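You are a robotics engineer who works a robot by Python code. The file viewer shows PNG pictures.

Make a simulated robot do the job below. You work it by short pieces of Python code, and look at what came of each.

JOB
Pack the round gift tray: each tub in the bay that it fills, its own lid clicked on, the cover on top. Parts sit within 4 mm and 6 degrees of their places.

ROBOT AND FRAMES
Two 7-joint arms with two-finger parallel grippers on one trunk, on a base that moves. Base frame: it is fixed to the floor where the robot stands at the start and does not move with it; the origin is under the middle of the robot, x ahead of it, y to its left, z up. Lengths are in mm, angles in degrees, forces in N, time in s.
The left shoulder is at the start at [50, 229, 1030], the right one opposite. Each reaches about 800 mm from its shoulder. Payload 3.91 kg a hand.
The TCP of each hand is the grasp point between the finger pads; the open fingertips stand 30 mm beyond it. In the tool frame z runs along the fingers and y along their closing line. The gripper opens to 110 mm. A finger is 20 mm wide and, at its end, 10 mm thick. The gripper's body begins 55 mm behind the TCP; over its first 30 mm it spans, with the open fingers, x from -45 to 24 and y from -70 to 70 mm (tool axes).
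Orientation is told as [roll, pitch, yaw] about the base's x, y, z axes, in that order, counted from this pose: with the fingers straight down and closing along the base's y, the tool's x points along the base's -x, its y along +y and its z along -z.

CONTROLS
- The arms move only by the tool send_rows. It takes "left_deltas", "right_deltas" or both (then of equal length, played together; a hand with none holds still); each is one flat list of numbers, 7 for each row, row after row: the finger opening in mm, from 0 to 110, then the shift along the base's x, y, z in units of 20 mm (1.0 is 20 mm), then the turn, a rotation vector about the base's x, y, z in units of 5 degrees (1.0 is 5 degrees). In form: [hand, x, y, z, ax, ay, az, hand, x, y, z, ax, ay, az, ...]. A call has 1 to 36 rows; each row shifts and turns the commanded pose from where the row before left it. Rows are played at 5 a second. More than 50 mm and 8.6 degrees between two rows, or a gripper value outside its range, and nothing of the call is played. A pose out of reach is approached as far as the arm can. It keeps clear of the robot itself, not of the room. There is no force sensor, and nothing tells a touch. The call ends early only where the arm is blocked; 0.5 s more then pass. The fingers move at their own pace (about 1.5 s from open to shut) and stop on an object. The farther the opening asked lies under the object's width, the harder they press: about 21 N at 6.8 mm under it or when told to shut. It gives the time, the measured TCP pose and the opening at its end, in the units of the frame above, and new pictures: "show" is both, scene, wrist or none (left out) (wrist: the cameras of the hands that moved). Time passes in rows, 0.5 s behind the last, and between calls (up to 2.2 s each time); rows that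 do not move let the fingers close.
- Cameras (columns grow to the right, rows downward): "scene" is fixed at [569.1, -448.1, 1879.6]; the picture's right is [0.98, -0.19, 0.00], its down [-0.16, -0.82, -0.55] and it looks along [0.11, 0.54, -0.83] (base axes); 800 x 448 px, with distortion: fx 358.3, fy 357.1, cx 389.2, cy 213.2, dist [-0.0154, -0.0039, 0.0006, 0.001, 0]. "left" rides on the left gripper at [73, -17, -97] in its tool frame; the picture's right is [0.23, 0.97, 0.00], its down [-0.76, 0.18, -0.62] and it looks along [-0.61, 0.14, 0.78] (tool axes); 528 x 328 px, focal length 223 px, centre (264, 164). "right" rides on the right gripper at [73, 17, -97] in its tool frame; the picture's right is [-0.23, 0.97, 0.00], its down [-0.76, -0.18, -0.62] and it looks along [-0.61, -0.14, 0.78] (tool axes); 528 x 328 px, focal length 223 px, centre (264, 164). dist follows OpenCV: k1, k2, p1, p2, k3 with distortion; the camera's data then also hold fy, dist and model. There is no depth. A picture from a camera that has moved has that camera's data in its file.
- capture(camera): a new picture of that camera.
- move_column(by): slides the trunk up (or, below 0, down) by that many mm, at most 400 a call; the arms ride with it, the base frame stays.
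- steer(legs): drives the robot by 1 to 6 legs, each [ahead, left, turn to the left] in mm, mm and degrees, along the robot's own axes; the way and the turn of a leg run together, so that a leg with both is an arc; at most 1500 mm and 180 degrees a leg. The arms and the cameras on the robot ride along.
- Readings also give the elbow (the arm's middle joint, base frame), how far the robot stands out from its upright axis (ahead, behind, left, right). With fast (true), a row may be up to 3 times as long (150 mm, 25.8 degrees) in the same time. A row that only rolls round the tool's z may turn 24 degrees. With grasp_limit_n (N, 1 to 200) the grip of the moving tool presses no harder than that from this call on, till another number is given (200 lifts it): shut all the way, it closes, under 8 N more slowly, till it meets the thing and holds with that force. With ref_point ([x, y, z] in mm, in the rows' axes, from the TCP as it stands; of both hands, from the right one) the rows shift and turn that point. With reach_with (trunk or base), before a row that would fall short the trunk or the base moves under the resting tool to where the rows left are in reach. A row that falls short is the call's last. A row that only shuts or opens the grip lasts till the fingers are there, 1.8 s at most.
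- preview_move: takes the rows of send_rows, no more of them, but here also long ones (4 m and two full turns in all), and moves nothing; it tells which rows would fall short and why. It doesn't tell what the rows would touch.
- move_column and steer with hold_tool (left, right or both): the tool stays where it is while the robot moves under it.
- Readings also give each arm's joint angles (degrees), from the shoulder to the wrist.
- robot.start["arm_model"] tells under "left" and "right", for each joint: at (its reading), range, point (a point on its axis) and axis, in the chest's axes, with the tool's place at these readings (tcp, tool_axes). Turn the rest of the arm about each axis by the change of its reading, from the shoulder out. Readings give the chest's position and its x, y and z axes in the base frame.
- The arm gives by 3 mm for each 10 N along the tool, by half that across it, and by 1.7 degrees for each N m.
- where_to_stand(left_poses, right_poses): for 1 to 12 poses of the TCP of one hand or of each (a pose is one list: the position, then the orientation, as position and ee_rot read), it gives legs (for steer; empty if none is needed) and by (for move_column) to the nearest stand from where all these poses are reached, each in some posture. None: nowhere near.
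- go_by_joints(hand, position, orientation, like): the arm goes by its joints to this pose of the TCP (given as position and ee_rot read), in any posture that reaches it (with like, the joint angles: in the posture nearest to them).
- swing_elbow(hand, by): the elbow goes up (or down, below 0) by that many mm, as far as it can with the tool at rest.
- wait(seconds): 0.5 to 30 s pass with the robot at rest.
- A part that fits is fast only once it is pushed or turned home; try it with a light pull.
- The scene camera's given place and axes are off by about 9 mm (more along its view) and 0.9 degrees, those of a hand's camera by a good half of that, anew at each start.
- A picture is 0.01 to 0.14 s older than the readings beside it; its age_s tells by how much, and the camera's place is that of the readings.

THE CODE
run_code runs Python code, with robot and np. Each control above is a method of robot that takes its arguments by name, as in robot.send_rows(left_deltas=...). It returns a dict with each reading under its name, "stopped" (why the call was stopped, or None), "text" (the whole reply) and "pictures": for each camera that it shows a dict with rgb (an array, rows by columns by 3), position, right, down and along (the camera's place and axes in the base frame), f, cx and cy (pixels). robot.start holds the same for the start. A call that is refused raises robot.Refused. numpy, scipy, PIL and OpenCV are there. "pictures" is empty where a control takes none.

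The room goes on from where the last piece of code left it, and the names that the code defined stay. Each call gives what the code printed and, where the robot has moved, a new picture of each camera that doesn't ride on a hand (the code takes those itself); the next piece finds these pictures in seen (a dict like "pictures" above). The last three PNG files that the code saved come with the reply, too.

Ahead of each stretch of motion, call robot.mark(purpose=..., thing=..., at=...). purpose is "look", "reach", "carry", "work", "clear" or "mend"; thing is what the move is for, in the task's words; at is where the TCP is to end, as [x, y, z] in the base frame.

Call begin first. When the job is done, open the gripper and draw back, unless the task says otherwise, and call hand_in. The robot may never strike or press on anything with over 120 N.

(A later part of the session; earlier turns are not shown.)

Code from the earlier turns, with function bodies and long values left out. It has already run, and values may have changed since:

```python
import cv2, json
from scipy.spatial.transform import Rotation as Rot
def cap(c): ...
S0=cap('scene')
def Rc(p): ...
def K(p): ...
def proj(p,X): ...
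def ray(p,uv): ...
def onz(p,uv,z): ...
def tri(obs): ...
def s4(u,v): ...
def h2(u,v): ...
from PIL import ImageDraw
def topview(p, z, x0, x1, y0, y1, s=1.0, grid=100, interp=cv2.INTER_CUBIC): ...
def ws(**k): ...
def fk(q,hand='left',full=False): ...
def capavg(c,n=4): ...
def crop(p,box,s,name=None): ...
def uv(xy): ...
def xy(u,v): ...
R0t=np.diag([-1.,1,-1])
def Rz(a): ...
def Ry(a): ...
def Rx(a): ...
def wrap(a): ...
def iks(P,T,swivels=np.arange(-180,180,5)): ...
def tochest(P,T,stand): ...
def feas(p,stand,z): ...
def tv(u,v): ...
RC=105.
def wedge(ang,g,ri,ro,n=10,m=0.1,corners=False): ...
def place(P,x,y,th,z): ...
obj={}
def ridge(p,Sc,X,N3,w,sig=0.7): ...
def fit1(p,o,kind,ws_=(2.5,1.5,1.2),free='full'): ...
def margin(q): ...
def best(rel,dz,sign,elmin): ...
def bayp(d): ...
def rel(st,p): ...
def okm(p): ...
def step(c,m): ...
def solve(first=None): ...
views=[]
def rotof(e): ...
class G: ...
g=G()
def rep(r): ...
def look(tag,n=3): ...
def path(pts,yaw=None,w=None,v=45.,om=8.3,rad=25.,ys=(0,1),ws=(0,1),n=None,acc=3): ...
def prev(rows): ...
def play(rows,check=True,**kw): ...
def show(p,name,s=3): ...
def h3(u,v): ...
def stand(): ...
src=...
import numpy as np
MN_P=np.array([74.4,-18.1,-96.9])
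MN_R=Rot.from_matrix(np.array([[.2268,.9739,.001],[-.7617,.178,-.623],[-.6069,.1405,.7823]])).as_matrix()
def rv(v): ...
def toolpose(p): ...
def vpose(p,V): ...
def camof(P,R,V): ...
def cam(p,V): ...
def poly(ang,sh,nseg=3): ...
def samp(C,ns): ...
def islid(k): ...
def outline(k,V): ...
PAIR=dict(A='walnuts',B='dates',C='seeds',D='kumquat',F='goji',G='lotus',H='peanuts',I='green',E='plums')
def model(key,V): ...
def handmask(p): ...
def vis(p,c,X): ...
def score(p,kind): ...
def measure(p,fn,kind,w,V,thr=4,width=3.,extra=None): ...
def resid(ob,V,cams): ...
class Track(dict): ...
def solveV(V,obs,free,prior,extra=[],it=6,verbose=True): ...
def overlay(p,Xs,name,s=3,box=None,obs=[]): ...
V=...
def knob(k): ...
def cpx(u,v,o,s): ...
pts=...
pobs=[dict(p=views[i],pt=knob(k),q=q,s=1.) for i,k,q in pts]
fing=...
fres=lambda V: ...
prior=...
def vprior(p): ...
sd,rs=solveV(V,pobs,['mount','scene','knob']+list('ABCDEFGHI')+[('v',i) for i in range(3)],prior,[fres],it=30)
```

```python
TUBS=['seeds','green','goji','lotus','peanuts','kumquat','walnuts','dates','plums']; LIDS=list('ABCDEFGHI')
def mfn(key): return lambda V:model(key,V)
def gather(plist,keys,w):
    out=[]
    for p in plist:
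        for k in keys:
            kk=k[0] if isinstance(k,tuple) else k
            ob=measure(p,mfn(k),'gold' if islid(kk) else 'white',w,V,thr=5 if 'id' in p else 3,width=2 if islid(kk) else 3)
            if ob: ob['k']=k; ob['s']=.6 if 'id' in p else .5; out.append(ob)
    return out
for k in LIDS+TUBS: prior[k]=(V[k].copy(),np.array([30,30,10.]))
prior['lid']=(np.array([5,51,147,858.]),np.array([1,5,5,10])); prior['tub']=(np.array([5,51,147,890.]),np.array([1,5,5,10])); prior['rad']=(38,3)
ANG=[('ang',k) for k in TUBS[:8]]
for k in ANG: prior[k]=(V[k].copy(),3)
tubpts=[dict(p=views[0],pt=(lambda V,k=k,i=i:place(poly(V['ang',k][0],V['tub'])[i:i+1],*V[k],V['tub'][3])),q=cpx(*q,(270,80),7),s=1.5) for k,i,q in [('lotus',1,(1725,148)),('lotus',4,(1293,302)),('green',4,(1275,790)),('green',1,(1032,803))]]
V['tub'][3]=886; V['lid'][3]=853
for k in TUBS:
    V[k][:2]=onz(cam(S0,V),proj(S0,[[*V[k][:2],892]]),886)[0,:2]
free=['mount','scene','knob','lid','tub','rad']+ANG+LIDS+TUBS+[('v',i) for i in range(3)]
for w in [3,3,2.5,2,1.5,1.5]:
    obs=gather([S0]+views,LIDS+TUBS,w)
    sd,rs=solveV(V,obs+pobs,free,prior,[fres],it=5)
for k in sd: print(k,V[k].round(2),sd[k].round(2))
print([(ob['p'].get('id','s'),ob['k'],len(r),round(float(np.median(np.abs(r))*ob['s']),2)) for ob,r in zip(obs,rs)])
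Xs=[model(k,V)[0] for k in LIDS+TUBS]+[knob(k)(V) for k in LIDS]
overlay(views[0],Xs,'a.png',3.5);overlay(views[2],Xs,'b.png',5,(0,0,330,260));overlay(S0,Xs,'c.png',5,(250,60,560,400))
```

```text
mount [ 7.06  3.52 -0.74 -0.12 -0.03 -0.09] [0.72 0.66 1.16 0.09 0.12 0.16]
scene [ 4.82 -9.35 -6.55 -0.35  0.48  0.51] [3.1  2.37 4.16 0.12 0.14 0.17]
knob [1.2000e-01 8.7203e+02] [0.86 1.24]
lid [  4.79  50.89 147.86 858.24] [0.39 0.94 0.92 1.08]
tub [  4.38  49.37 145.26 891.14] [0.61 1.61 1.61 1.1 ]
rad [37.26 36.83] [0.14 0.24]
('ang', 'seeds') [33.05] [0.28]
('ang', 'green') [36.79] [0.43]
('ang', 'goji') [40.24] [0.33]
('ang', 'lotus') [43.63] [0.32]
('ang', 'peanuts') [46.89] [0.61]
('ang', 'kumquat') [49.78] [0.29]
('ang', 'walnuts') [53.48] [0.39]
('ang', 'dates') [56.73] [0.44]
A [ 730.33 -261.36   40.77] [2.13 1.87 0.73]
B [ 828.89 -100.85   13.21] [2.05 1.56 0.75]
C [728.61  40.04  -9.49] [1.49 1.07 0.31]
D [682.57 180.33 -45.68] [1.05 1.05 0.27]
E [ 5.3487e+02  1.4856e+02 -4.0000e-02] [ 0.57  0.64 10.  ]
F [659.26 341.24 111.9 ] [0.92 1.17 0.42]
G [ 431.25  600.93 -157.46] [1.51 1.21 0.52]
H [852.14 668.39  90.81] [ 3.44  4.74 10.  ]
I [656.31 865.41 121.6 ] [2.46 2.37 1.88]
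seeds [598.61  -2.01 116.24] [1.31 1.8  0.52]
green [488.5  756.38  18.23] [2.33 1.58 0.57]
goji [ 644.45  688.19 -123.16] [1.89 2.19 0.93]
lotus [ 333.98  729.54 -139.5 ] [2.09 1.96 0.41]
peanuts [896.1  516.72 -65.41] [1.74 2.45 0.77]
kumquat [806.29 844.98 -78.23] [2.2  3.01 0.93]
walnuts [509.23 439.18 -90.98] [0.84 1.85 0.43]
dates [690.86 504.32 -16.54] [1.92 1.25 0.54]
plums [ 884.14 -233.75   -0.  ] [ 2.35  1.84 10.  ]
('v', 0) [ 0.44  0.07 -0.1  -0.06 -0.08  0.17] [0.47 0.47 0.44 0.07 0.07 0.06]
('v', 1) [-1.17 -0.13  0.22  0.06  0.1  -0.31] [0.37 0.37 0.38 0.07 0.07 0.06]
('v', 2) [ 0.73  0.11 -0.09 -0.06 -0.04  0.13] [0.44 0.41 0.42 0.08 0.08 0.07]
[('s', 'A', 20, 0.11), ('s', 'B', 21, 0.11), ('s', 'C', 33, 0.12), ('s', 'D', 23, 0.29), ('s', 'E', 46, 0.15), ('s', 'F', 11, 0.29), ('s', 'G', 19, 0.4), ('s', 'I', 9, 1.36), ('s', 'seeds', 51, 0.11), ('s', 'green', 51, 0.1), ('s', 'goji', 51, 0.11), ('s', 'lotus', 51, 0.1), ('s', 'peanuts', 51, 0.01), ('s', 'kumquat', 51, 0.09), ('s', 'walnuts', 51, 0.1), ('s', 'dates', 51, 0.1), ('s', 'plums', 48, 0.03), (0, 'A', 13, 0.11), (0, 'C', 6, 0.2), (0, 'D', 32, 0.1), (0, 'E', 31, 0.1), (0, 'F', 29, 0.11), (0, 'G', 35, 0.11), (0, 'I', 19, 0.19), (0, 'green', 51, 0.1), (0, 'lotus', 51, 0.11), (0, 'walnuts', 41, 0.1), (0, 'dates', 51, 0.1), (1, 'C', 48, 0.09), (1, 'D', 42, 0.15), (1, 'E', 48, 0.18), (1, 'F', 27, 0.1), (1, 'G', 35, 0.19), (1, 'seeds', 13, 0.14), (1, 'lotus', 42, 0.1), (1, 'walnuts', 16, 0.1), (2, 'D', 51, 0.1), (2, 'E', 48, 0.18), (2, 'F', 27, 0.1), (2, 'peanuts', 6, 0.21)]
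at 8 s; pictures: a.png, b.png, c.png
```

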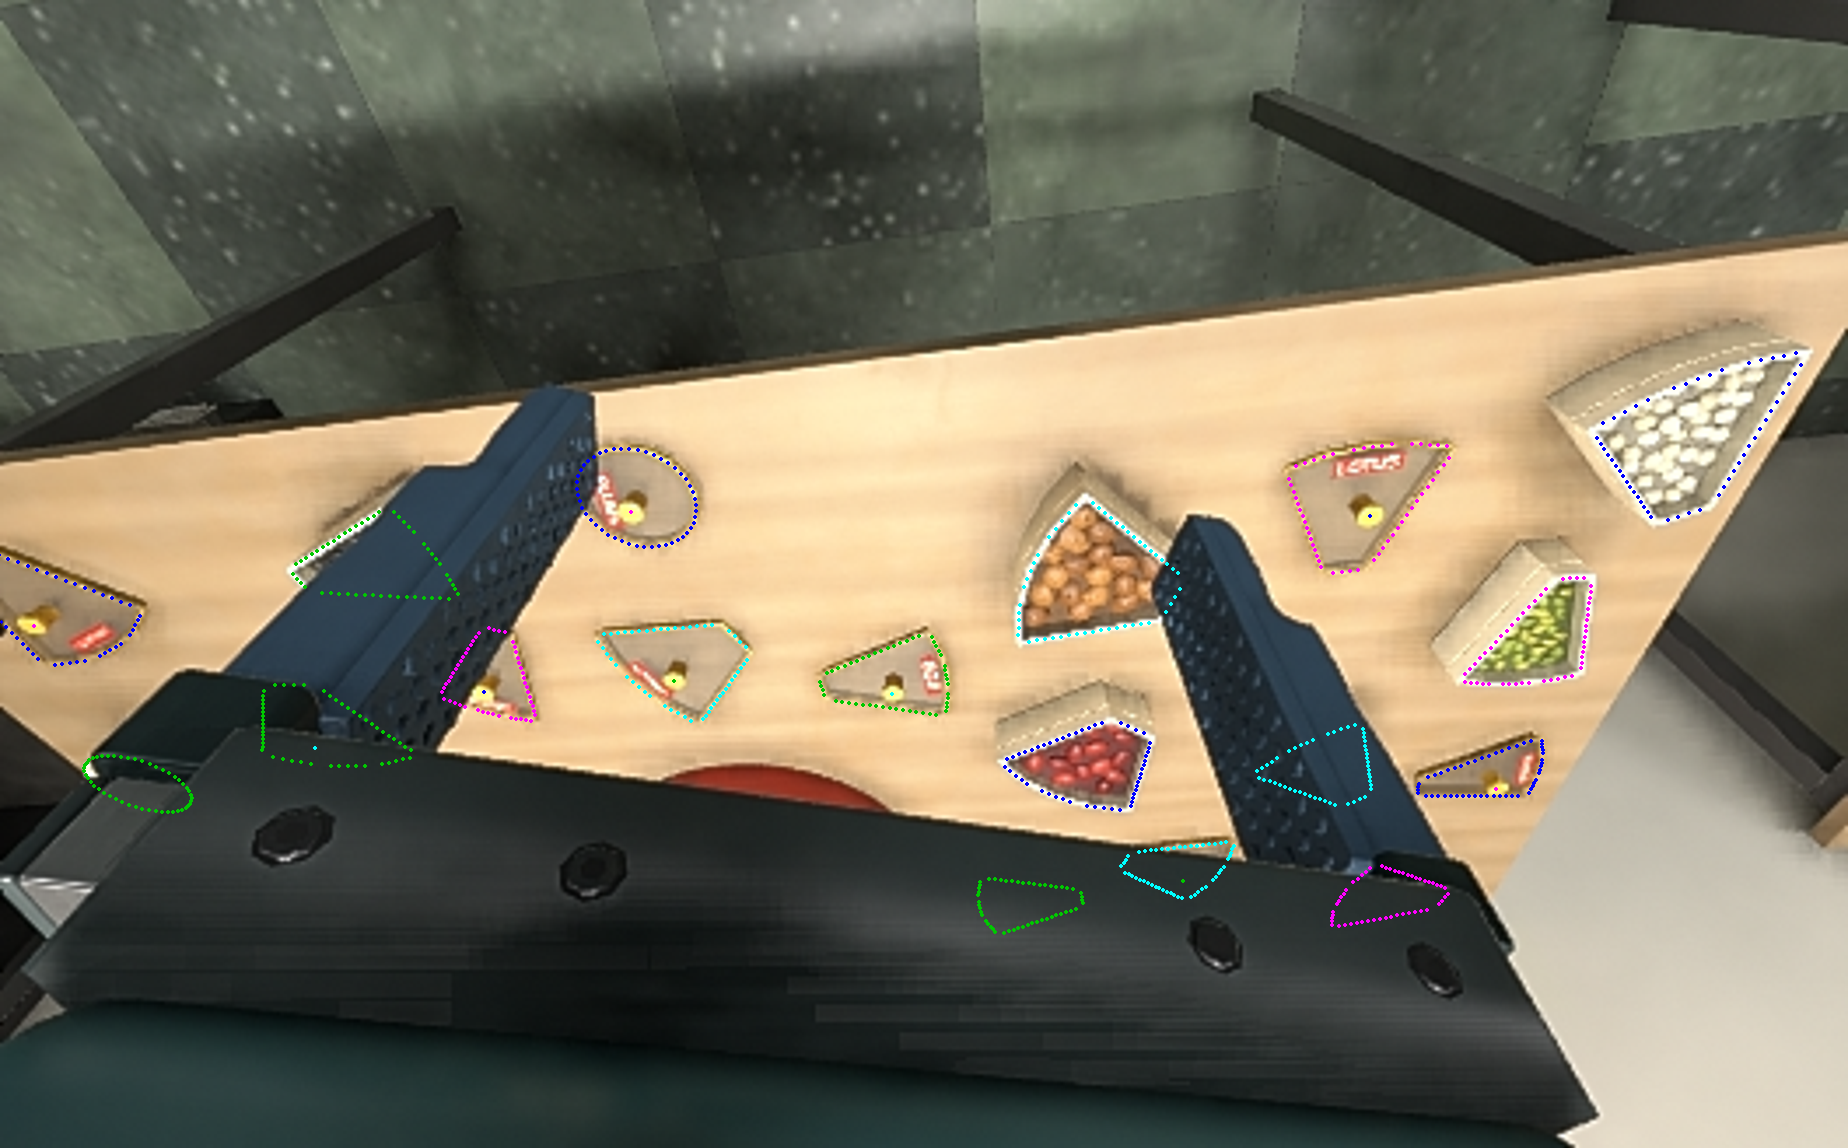

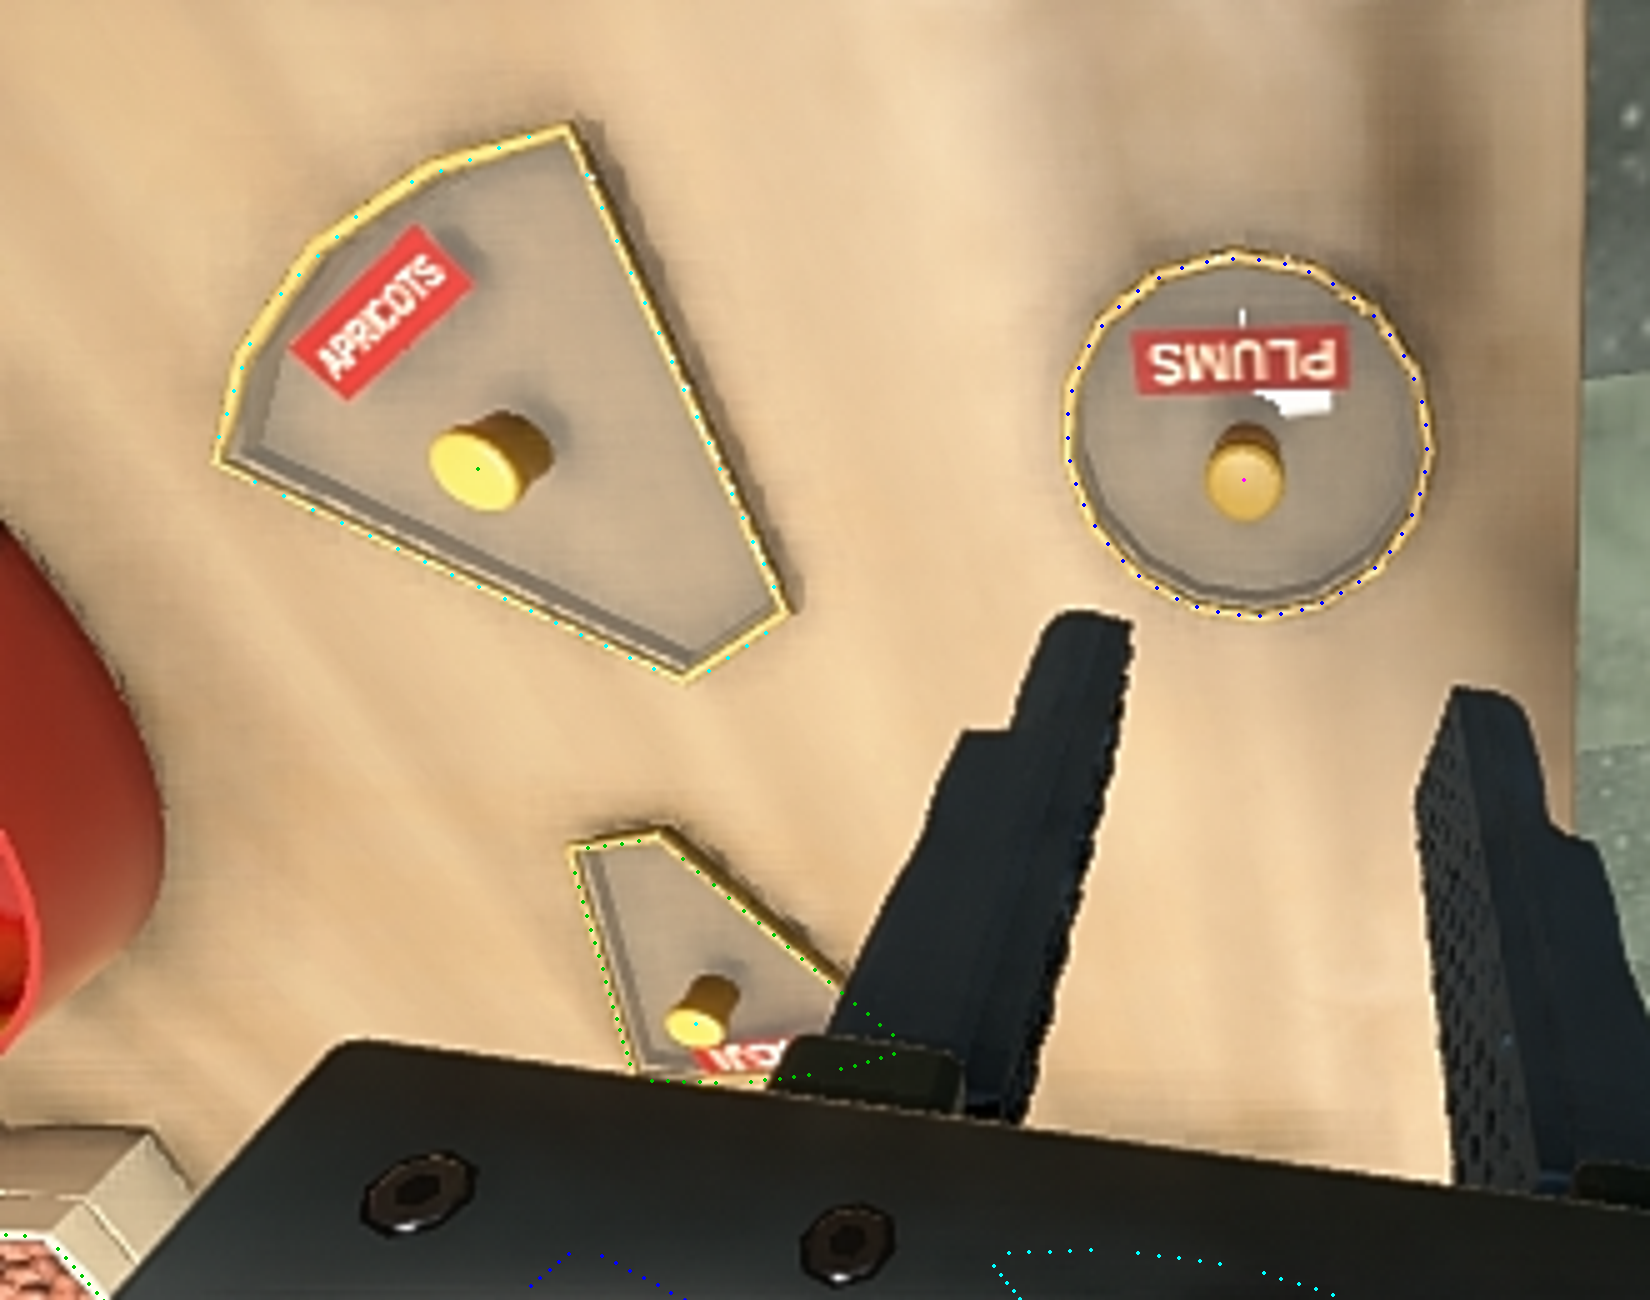

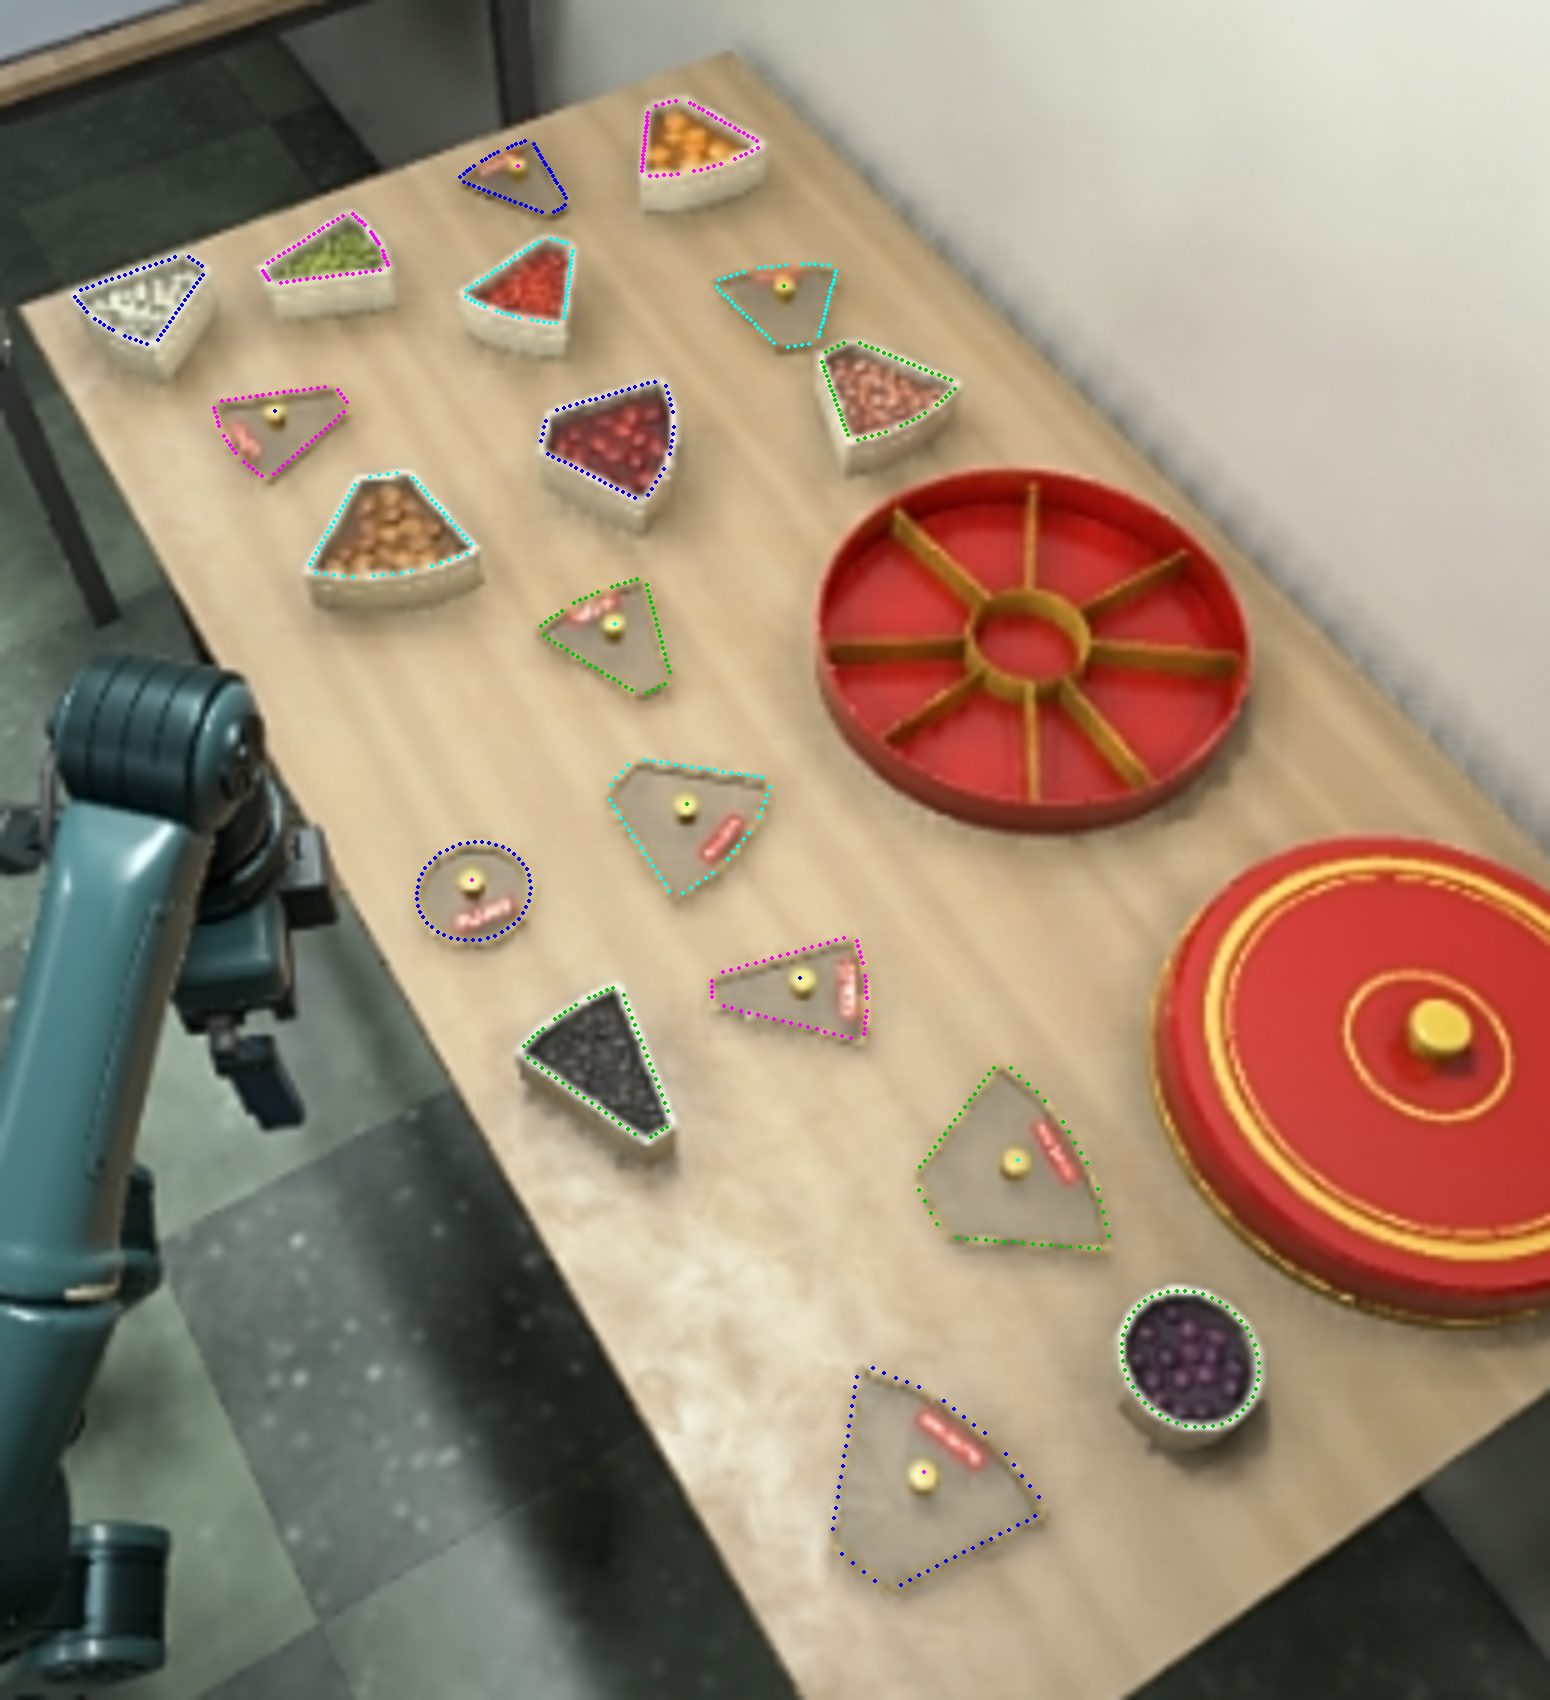

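```python
def cmpv(p):
    P,R=vpose(p,V); P0,R0_=toolpose(p)
    print(p['id'],p['tag'],'fit-cmd',(P-p['cP']).round(2),Rot.from_matrix(R@p['cR'].T).as_rotvec(degrees=True).round(2),' read-cmd',(P0-p['cP']).round(2),Rot.from_matrix(R0_@p['cR'].T).as_rotvec(degrees=True).round(2))
for p in views: cmpv(p)
print(fres(V).round(1))
e=V['E']
robot.mark(purpose='reach',thing='lid of the round plums tub',at=[e[0],e[1],893])
play(path([[e[0],e[1],930],[e[0],e[1],893]],w=32,v=30))
p=look('E3'); V['v',p['id']]=np.zeros(6); vprior(p)
overlay(p,[model('E',V)[0],knob('E')(V)],'a.png',3)
```

```text
0 start fit-cmd [0.85 0.59 0.11] [-0.1  -0.03  0.17]  read-cmd [0.41 0.52 0.21] [-0.04  0.05 -0.  ]
1 E1 fit-cmd [ 0.34  1.76 -1.58] [-0.02 -0.05 -0.01]  read-cmd [ 1.51  1.89 -1.79] [-0.08 -0.15  0.3 ]
2 E2 fit-cmd [-0.66  0.02  0.24] [-0.27  0.03 -0.07]  read-cmd [-1.38 -0.09  0.33] [-0.21  0.07 -0.19]
[ 4.1 -0.4  0.1 -0.7 -0.3  1.1  5.5  0.8  4.   0.7 -0.4 -0.8 -1.3  0.4]
t 9.5 pos [535.8 148.9 892.8] rot [0.1, 0.1, 89.8] w 31.6 err [ 0.9  0.3 -0.2] [-0.1  0.1 -0.2] stop None
   q [99.2, 29.4, -94.8, 79.4, -82.0, 91.2, -40.4] elbow [325.3, 365.5, 1071.1] base [1.3, -2.0, -0.0] chest z 1029.8
at 9 s; pictures: scene, a.png
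```

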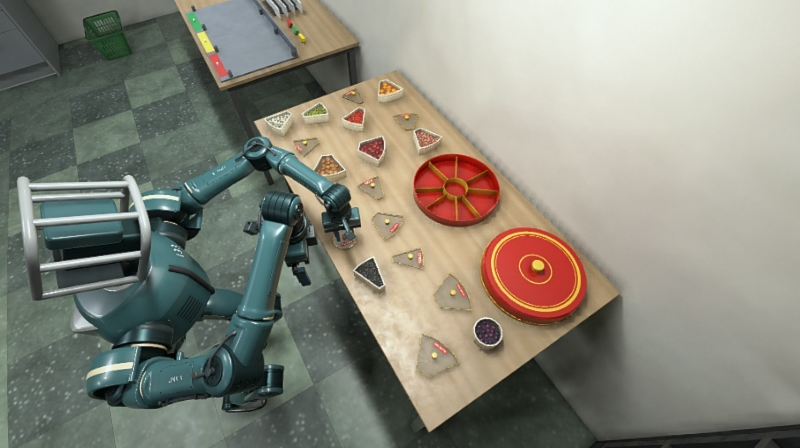

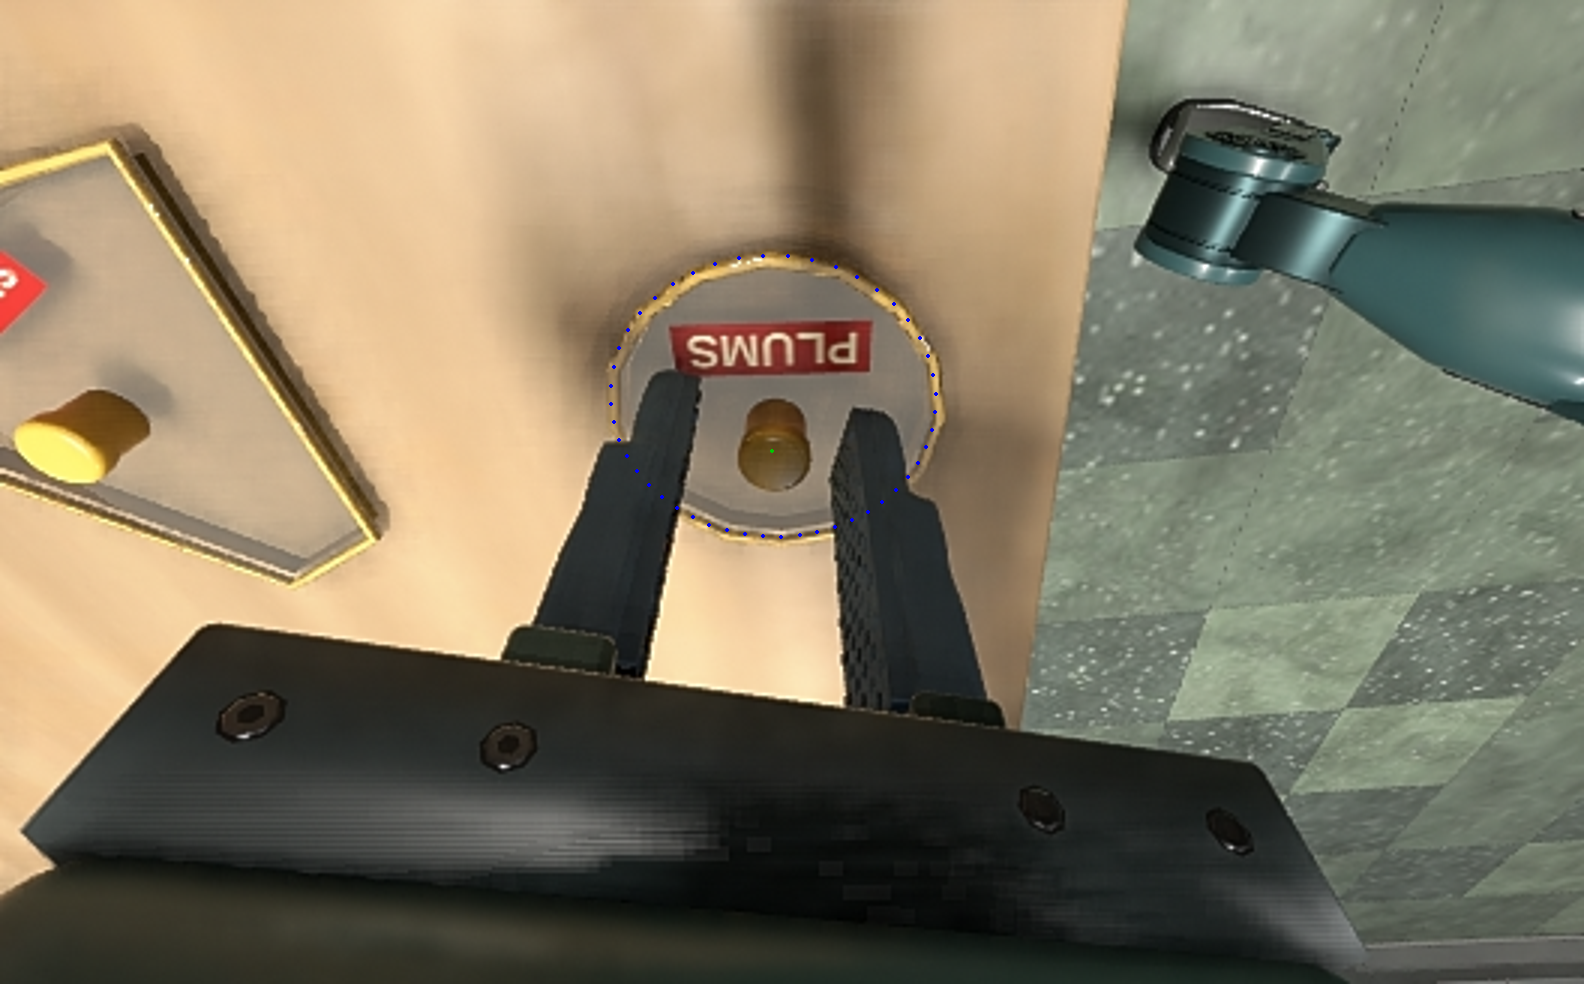

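```python
def newview(p,usecmd=True):
    P0,R0_=toolpose(p); V['v',p['id']]=np.zeros(6)
    if usecmd:
        m=np.r_[.6*(p['cP']-P0),.7*Rot.from_matrix(p['cR']@R0_.T).as_rotvec(degrees=True)]
        prior['v',p['id']]=(m,np.array([.45,.45,.45,.1,.1,.1])); V['v',p['id']]=m.copy()
    else: prior['v',p['id']]=(np.zeros(6),np.array([.7,.7,.7,.16,.16,.16]))
for p in views: newview(p,p['id']!=1)
V['fing']=np.array([0.,0,0]); prior['fing']=(0,np.array([2,1,1.]))
def fres(V):
    f=V['fing']; X=np.array([a for a,b in fing],float); X[:,1]+=np.sign(X[:,1])*f[0]; X[:,2]+=f[1]; X[:,0]+=np.sign(X[:,0])*f[2]
    return ((proj(camof(np.zeros(3),np.eye(3),V),X)-np.array([b for a,b in fing]))/1.0).ravel()
pobs+=[dict(p=views[3],pt=knob('E'),q=h3(774,461),s=1.),dict(p=views[3],pt=knob('D'),q=h3(60,453),s=1.)]
free=['mount','scene','knob','lid','tub','rad','fing']+ANG+LIDS+TUBS+[('v',i) for i in range(4)]
for w in [3,2,1.5,1.5]:
    obs=gather([S0]+views,LIDS+TUBS,w)
    sd,rs=solveV(V,obs+pobs,free,prior,[fres],it=8)
for k in free[:7]+['E','D']: print(k,V[k].round(2),sd[k].round(2))
print(fres(V).round(1))
for p in views: cmpv(p)
c0=camof(np.zeros(3),np.eye(3),V)
def fingpts(w):
    f=V['fing']; return np.array([[x*(10+f[2]),s*(w/2+f[0]),z] for x in(-1,1) for s in(-1,1) for z in np.arange(30+f[1],-30,-5)])
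for i,nm,box in[(3,'a.png',(150,70,360,250)),(0,'b.png',(80,90,420,260))]:
    p=views[i]; P,R=vpose(p,V); overlay(p,[model('E',V)[0],knob('E')(V),fingpts(p['w'])@R.T+P],nm,7 if i==3 else 5,box)
```

```text
mount [ 6.38  4.92  0.06 -0.16 -0.   -0.14] [0.76 0.45 1.37 0.09 0.12 0.14]
scene [  2.14  -7.2  -10.87  -0.41   0.42   0.38] [2.94 2.08 4.1  0.12 0.14 0.15]
knob [-5.0000e-02  8.7289e+02] [0.85 1.36]
lid [  4.87  51.85 147.48 858.51] [0.38 0.88 0.88 1.28]
tub [  4.49  49.56 145.13 891.35] [0.61 1.6  1.6  1.32]
rad [37.16 36.66] [0.12 0.24]
fing [ 1.2  -0.17 -0.51] [0.43 0.96 0.32]
E [ 5.3357e+02  1.4947e+02 -6.0000e-02] [ 0.4   0.59 10.  ]
D [680.93 180.86 -45.86] [0.84 0.99 0.23]
[-0.  -0.5  0.1 -0.1  0.1  0.7  0.7  0.6 -0.4 -0.5 -0.  -0.1 -0.4  0.1]
0 start fit-cmd [0.46 0.23 0.01] [-0.08 -0.04  0.1 ]  read-cmd [0.41 0.52 0.21] [-0.04  0.05 -0.  ]
1 E1 fit-cmd [ 0.01  1.69 -1.24] [-0.   -0.04 -0.13]  read-cmd [ 1.51  1.89 -1.79] [-0.08 -0.15  0.3 ]
2 E2 fit-cmd [-0.53  0.3   0.39] [-0.1   0.05 -0.  ]  read-cmd [-1.38 -0.09  0.33] [-0.21  0.07 -0.19]
3 E3 fit-cmd [ 0.18 -0.17 -0.35] [-0.04  0.   -0.04]  read-cmd [-0.33  0.19  0.05] [-0.09  0.08 -0.16]
at 9 s; pictures: a.png, b.png
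```

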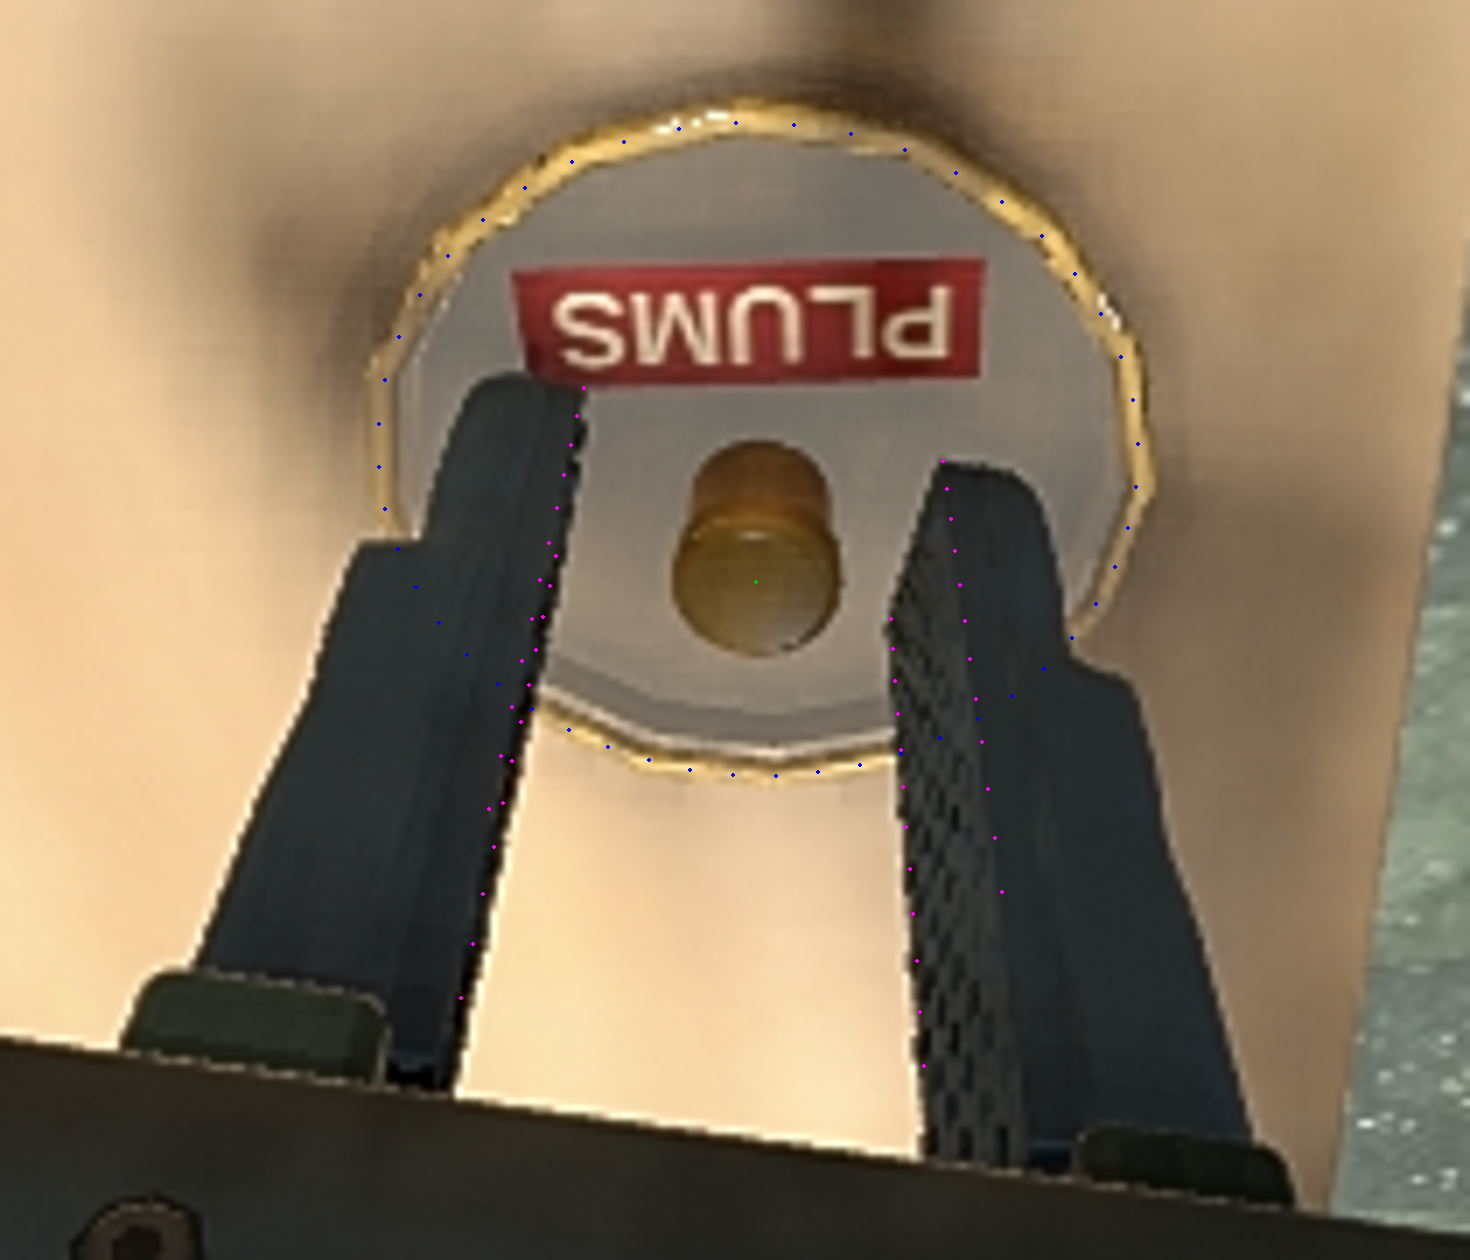

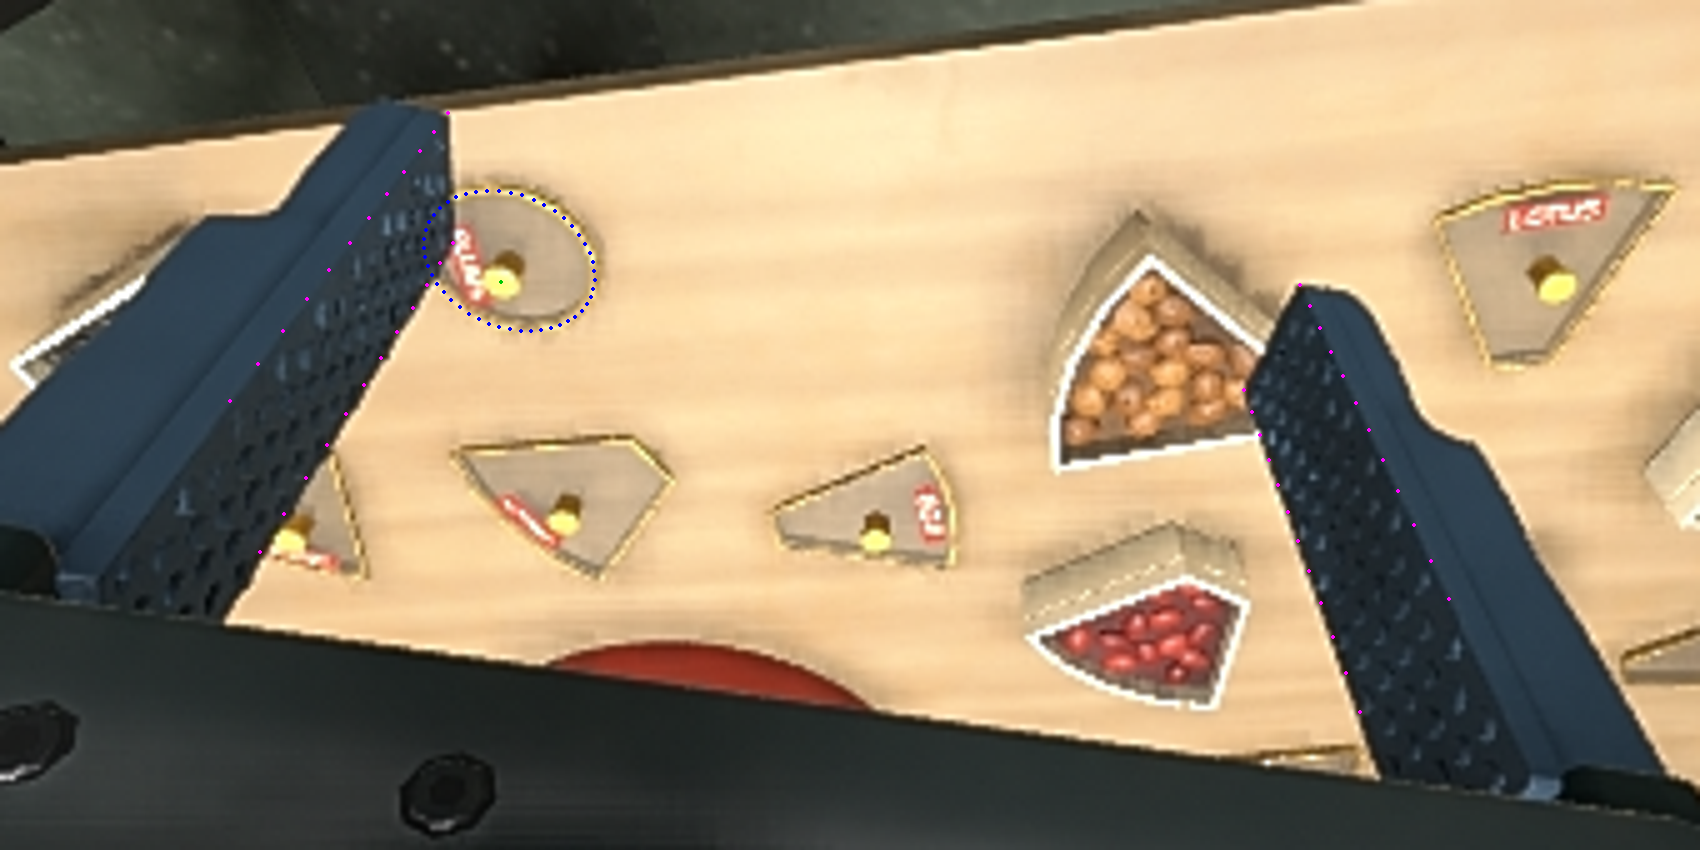

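```python
def grip(w): return np.array([[w,0,0,0,0,0,0.]])
e=V['E']
robot.mark(purpose='reach',thing='lid of the round plums tub',at=[e[0],e[1],889.5])
play(np.vstack([path([[e[0],e[1],889.5]]),grip(0)]))
p=look('E4'); newview(p)
overlay(p,[model('E',V)[0],knob('E')(V)],'a.png',7,(150,70,360,250))
```

```text
t 10.4 pos [533.7 147.8 888.1] rot [0.1, 0.1, 89.8] w 14.2 err [ 0.1 -1.7 -1.4] [-0.1  0.1 -0.2] stop None
   q [98.9, 29.7, -94.9, 80.0, -82.2, 90.8, -40.1] elbow [326.1, 364.4, 1071.4] base [1.3, -2.0, -0.0] chest z 1029.8
at 10 s; pictures: scene, a.png
```

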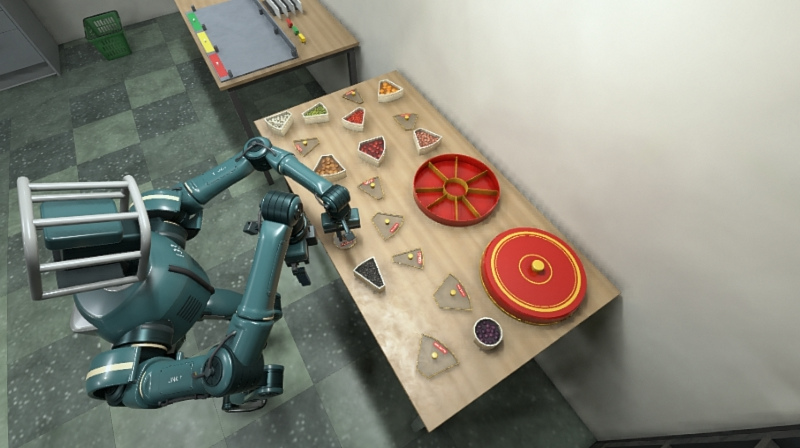

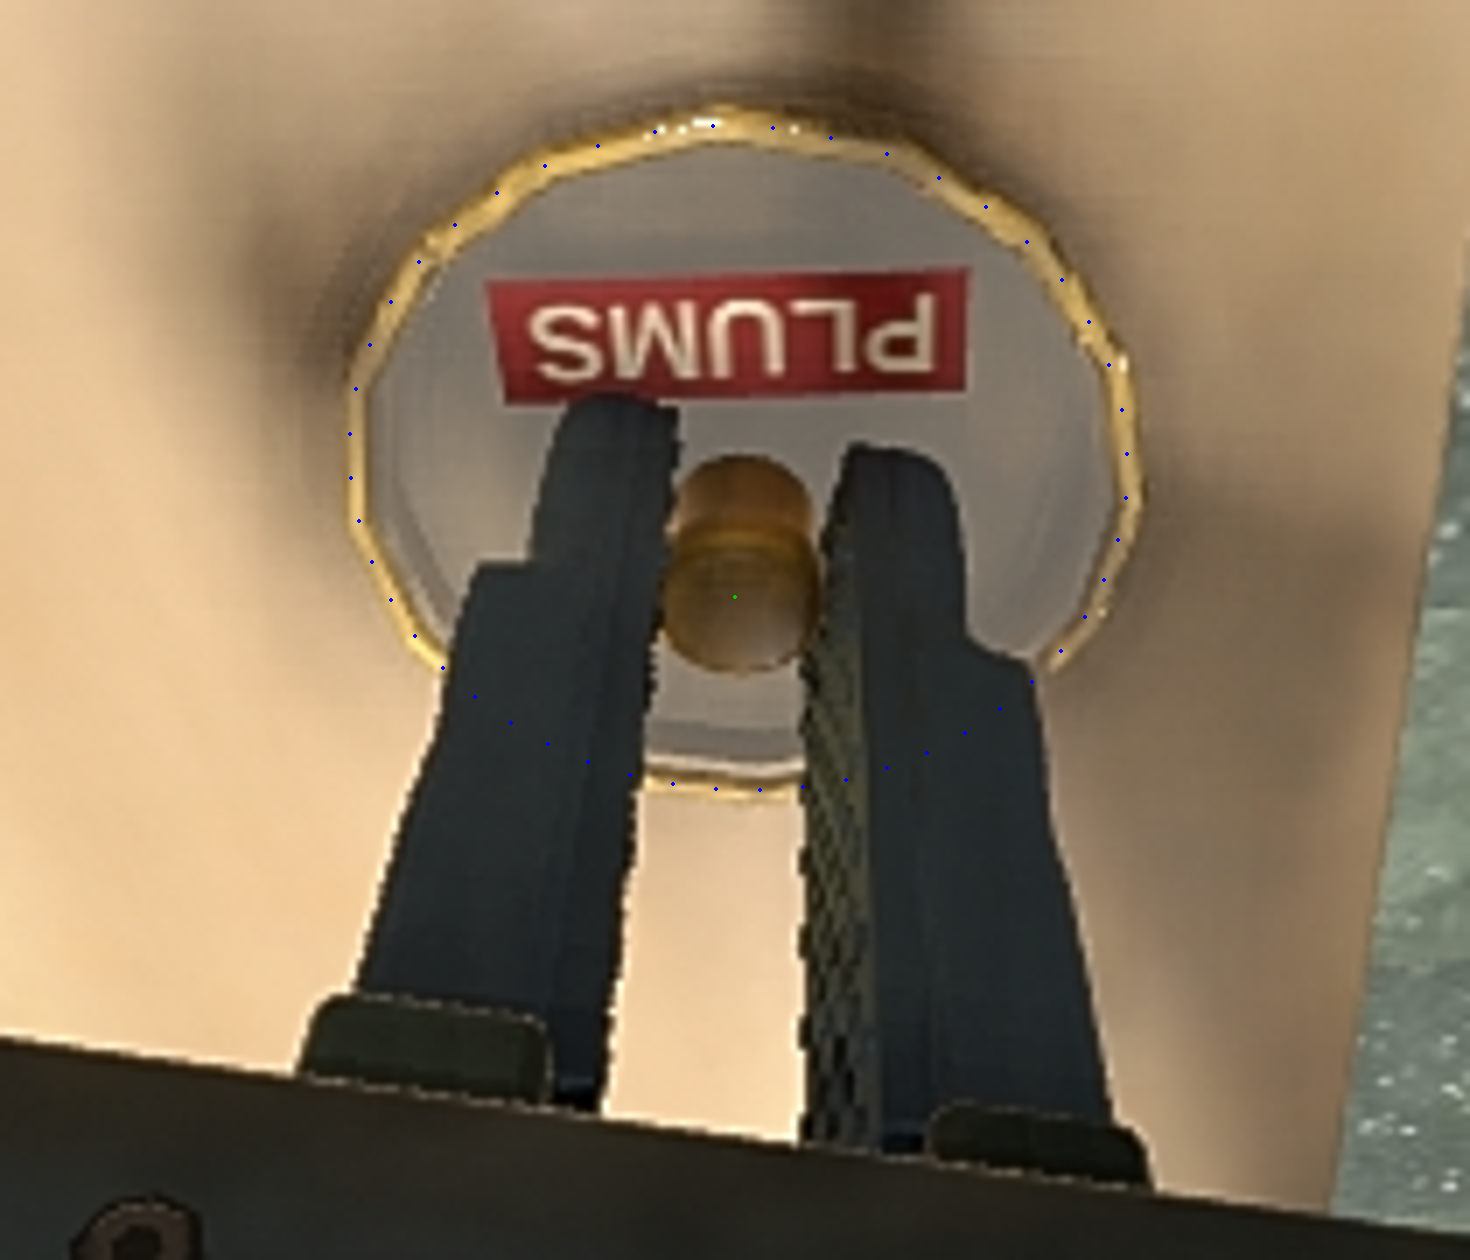

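```python
src2='''
def tray_div(V):
    t=V['tray']; s=V['trs']; a=np.radians(V['div']+t[2]); r=np.linspace(52,140,12); P=[];N=[]
    for b in a:
        P.append(np.c_[t[0]+r*np.cos(b),t[1]+r*np.sin(b),np.full(len(r),s[0])]); N.append(np.tile([-np.sin(b),np.cos(b),0],(len(r),1)))
    return np.vstack(P),np.vstack(N)
def circ(c,r,z,n):
    b=np.radians(np.arange(n)*360/n+1.3); N=np.c_[np.cos(b),np.sin(b),0*b]; return N*r+[c[0],c[1],z],N
def tray_ring(V): return circ(V['tray'],V['trs'][1],V['trs'][0],36)
def tray_rim(V): return circ(V['tray'],V['trs'][2],V['trs'][3],90)
def trayobs(p,w,extra=None):
    I=p['rgb'].astype(float); p['sc','G']=I[...,1]; p['sc','Rr']=I[...,0]-.5*I[...,1]
    out=[]
    for nm,fn,kind in[('div',tray_div,'G'),('ring',tray_ring,'G'),('rim',tray_rim,'Rr')]:
        ob=measure(p,fn,kind,w,V,thr=4 if 'id' in p else 2.5,width=2.5,extra=extra)
        if ob: ob['k']=nm; ob['s']=.8 if nm!='rim' else 1.2; out.append(ob)
    return out
'''
exec(src2); open('lib.py','a').write(src2)
cS=cam(S0,V)
def tpx(u,v): return cpx(u,v,(400,130),10)
c=onz(cS,tpx(557,572),880)[0]; print(c)
ends=onz(cS,[tpx(*a) for a in [(570,268),(878,400),(975,608),(800,860),(568,900),(268,778),(160,592),(295,318)]],880)
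print(np.degrees(np.arctan2(*(ends-c)[:,[1,0]].T)).round(1),np.linalg.norm(ends-c,axis=1).round())
V['tray']=np.array([c[0],c[1],0.]); V['div']=np.sort(np.degrees(np.arctan2(*(ends-c)[:,[1,0]].T))); V['trs']=np.array([880,43,156,893.])
prior['tray']=(V['tray'].copy(),np.array([20,20,.01])); prior['trs']=(V['trs'].copy(),np.array([3,3,5,5])); prior['div']=(V['div'].copy(),5)
for w in [2,2,1.5,1.2]:
    ob=trayobs(S0,w)+trayobs(views[1],w+1)+trayobs(views[2],w+1)
    sd,rs=solveV(V,ob,['tray','trs','div'],prior)
for k in sd: print(k,V[k].round(2),sd[k].round(2))
print(np.diff(np.r_[V['div'],V['div'][0]+360]).round(1))
Xs=[f(V)[0] for f in(tray_div,tray_ring,tray_rim)]
overlay(S0,Xs,'a.png',11,(400,140,510,240)); overlay(views[1],Xs,'b.png',8,(0,160,180,260))
```

```text
[940.69150519 270.07805365 880.        ]
[  71.5   21.9  -17.   -71.5 -105.1 -150.9  172.9  114.5] [146. 148. 145. 140. 138. 138. 140. 147.]
tray [940.98 272.63  -0.  ] [0.54 0.45 0.01]
trs [878.91  41.19 148.03 890.65] [0.55 0.58 0.35 0.55]
div [-151.27 -104.17  -71.31  -18.4    21.09   71.88  115.67  172.67] [0.32 0.45 0.54 0.68 0.59 0.54 0.66 0.66]
[47.1 32.9 52.9 39.5 50.8 43.8 57.  36.1]
at 10 s; pictures: a.png, b.png
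```

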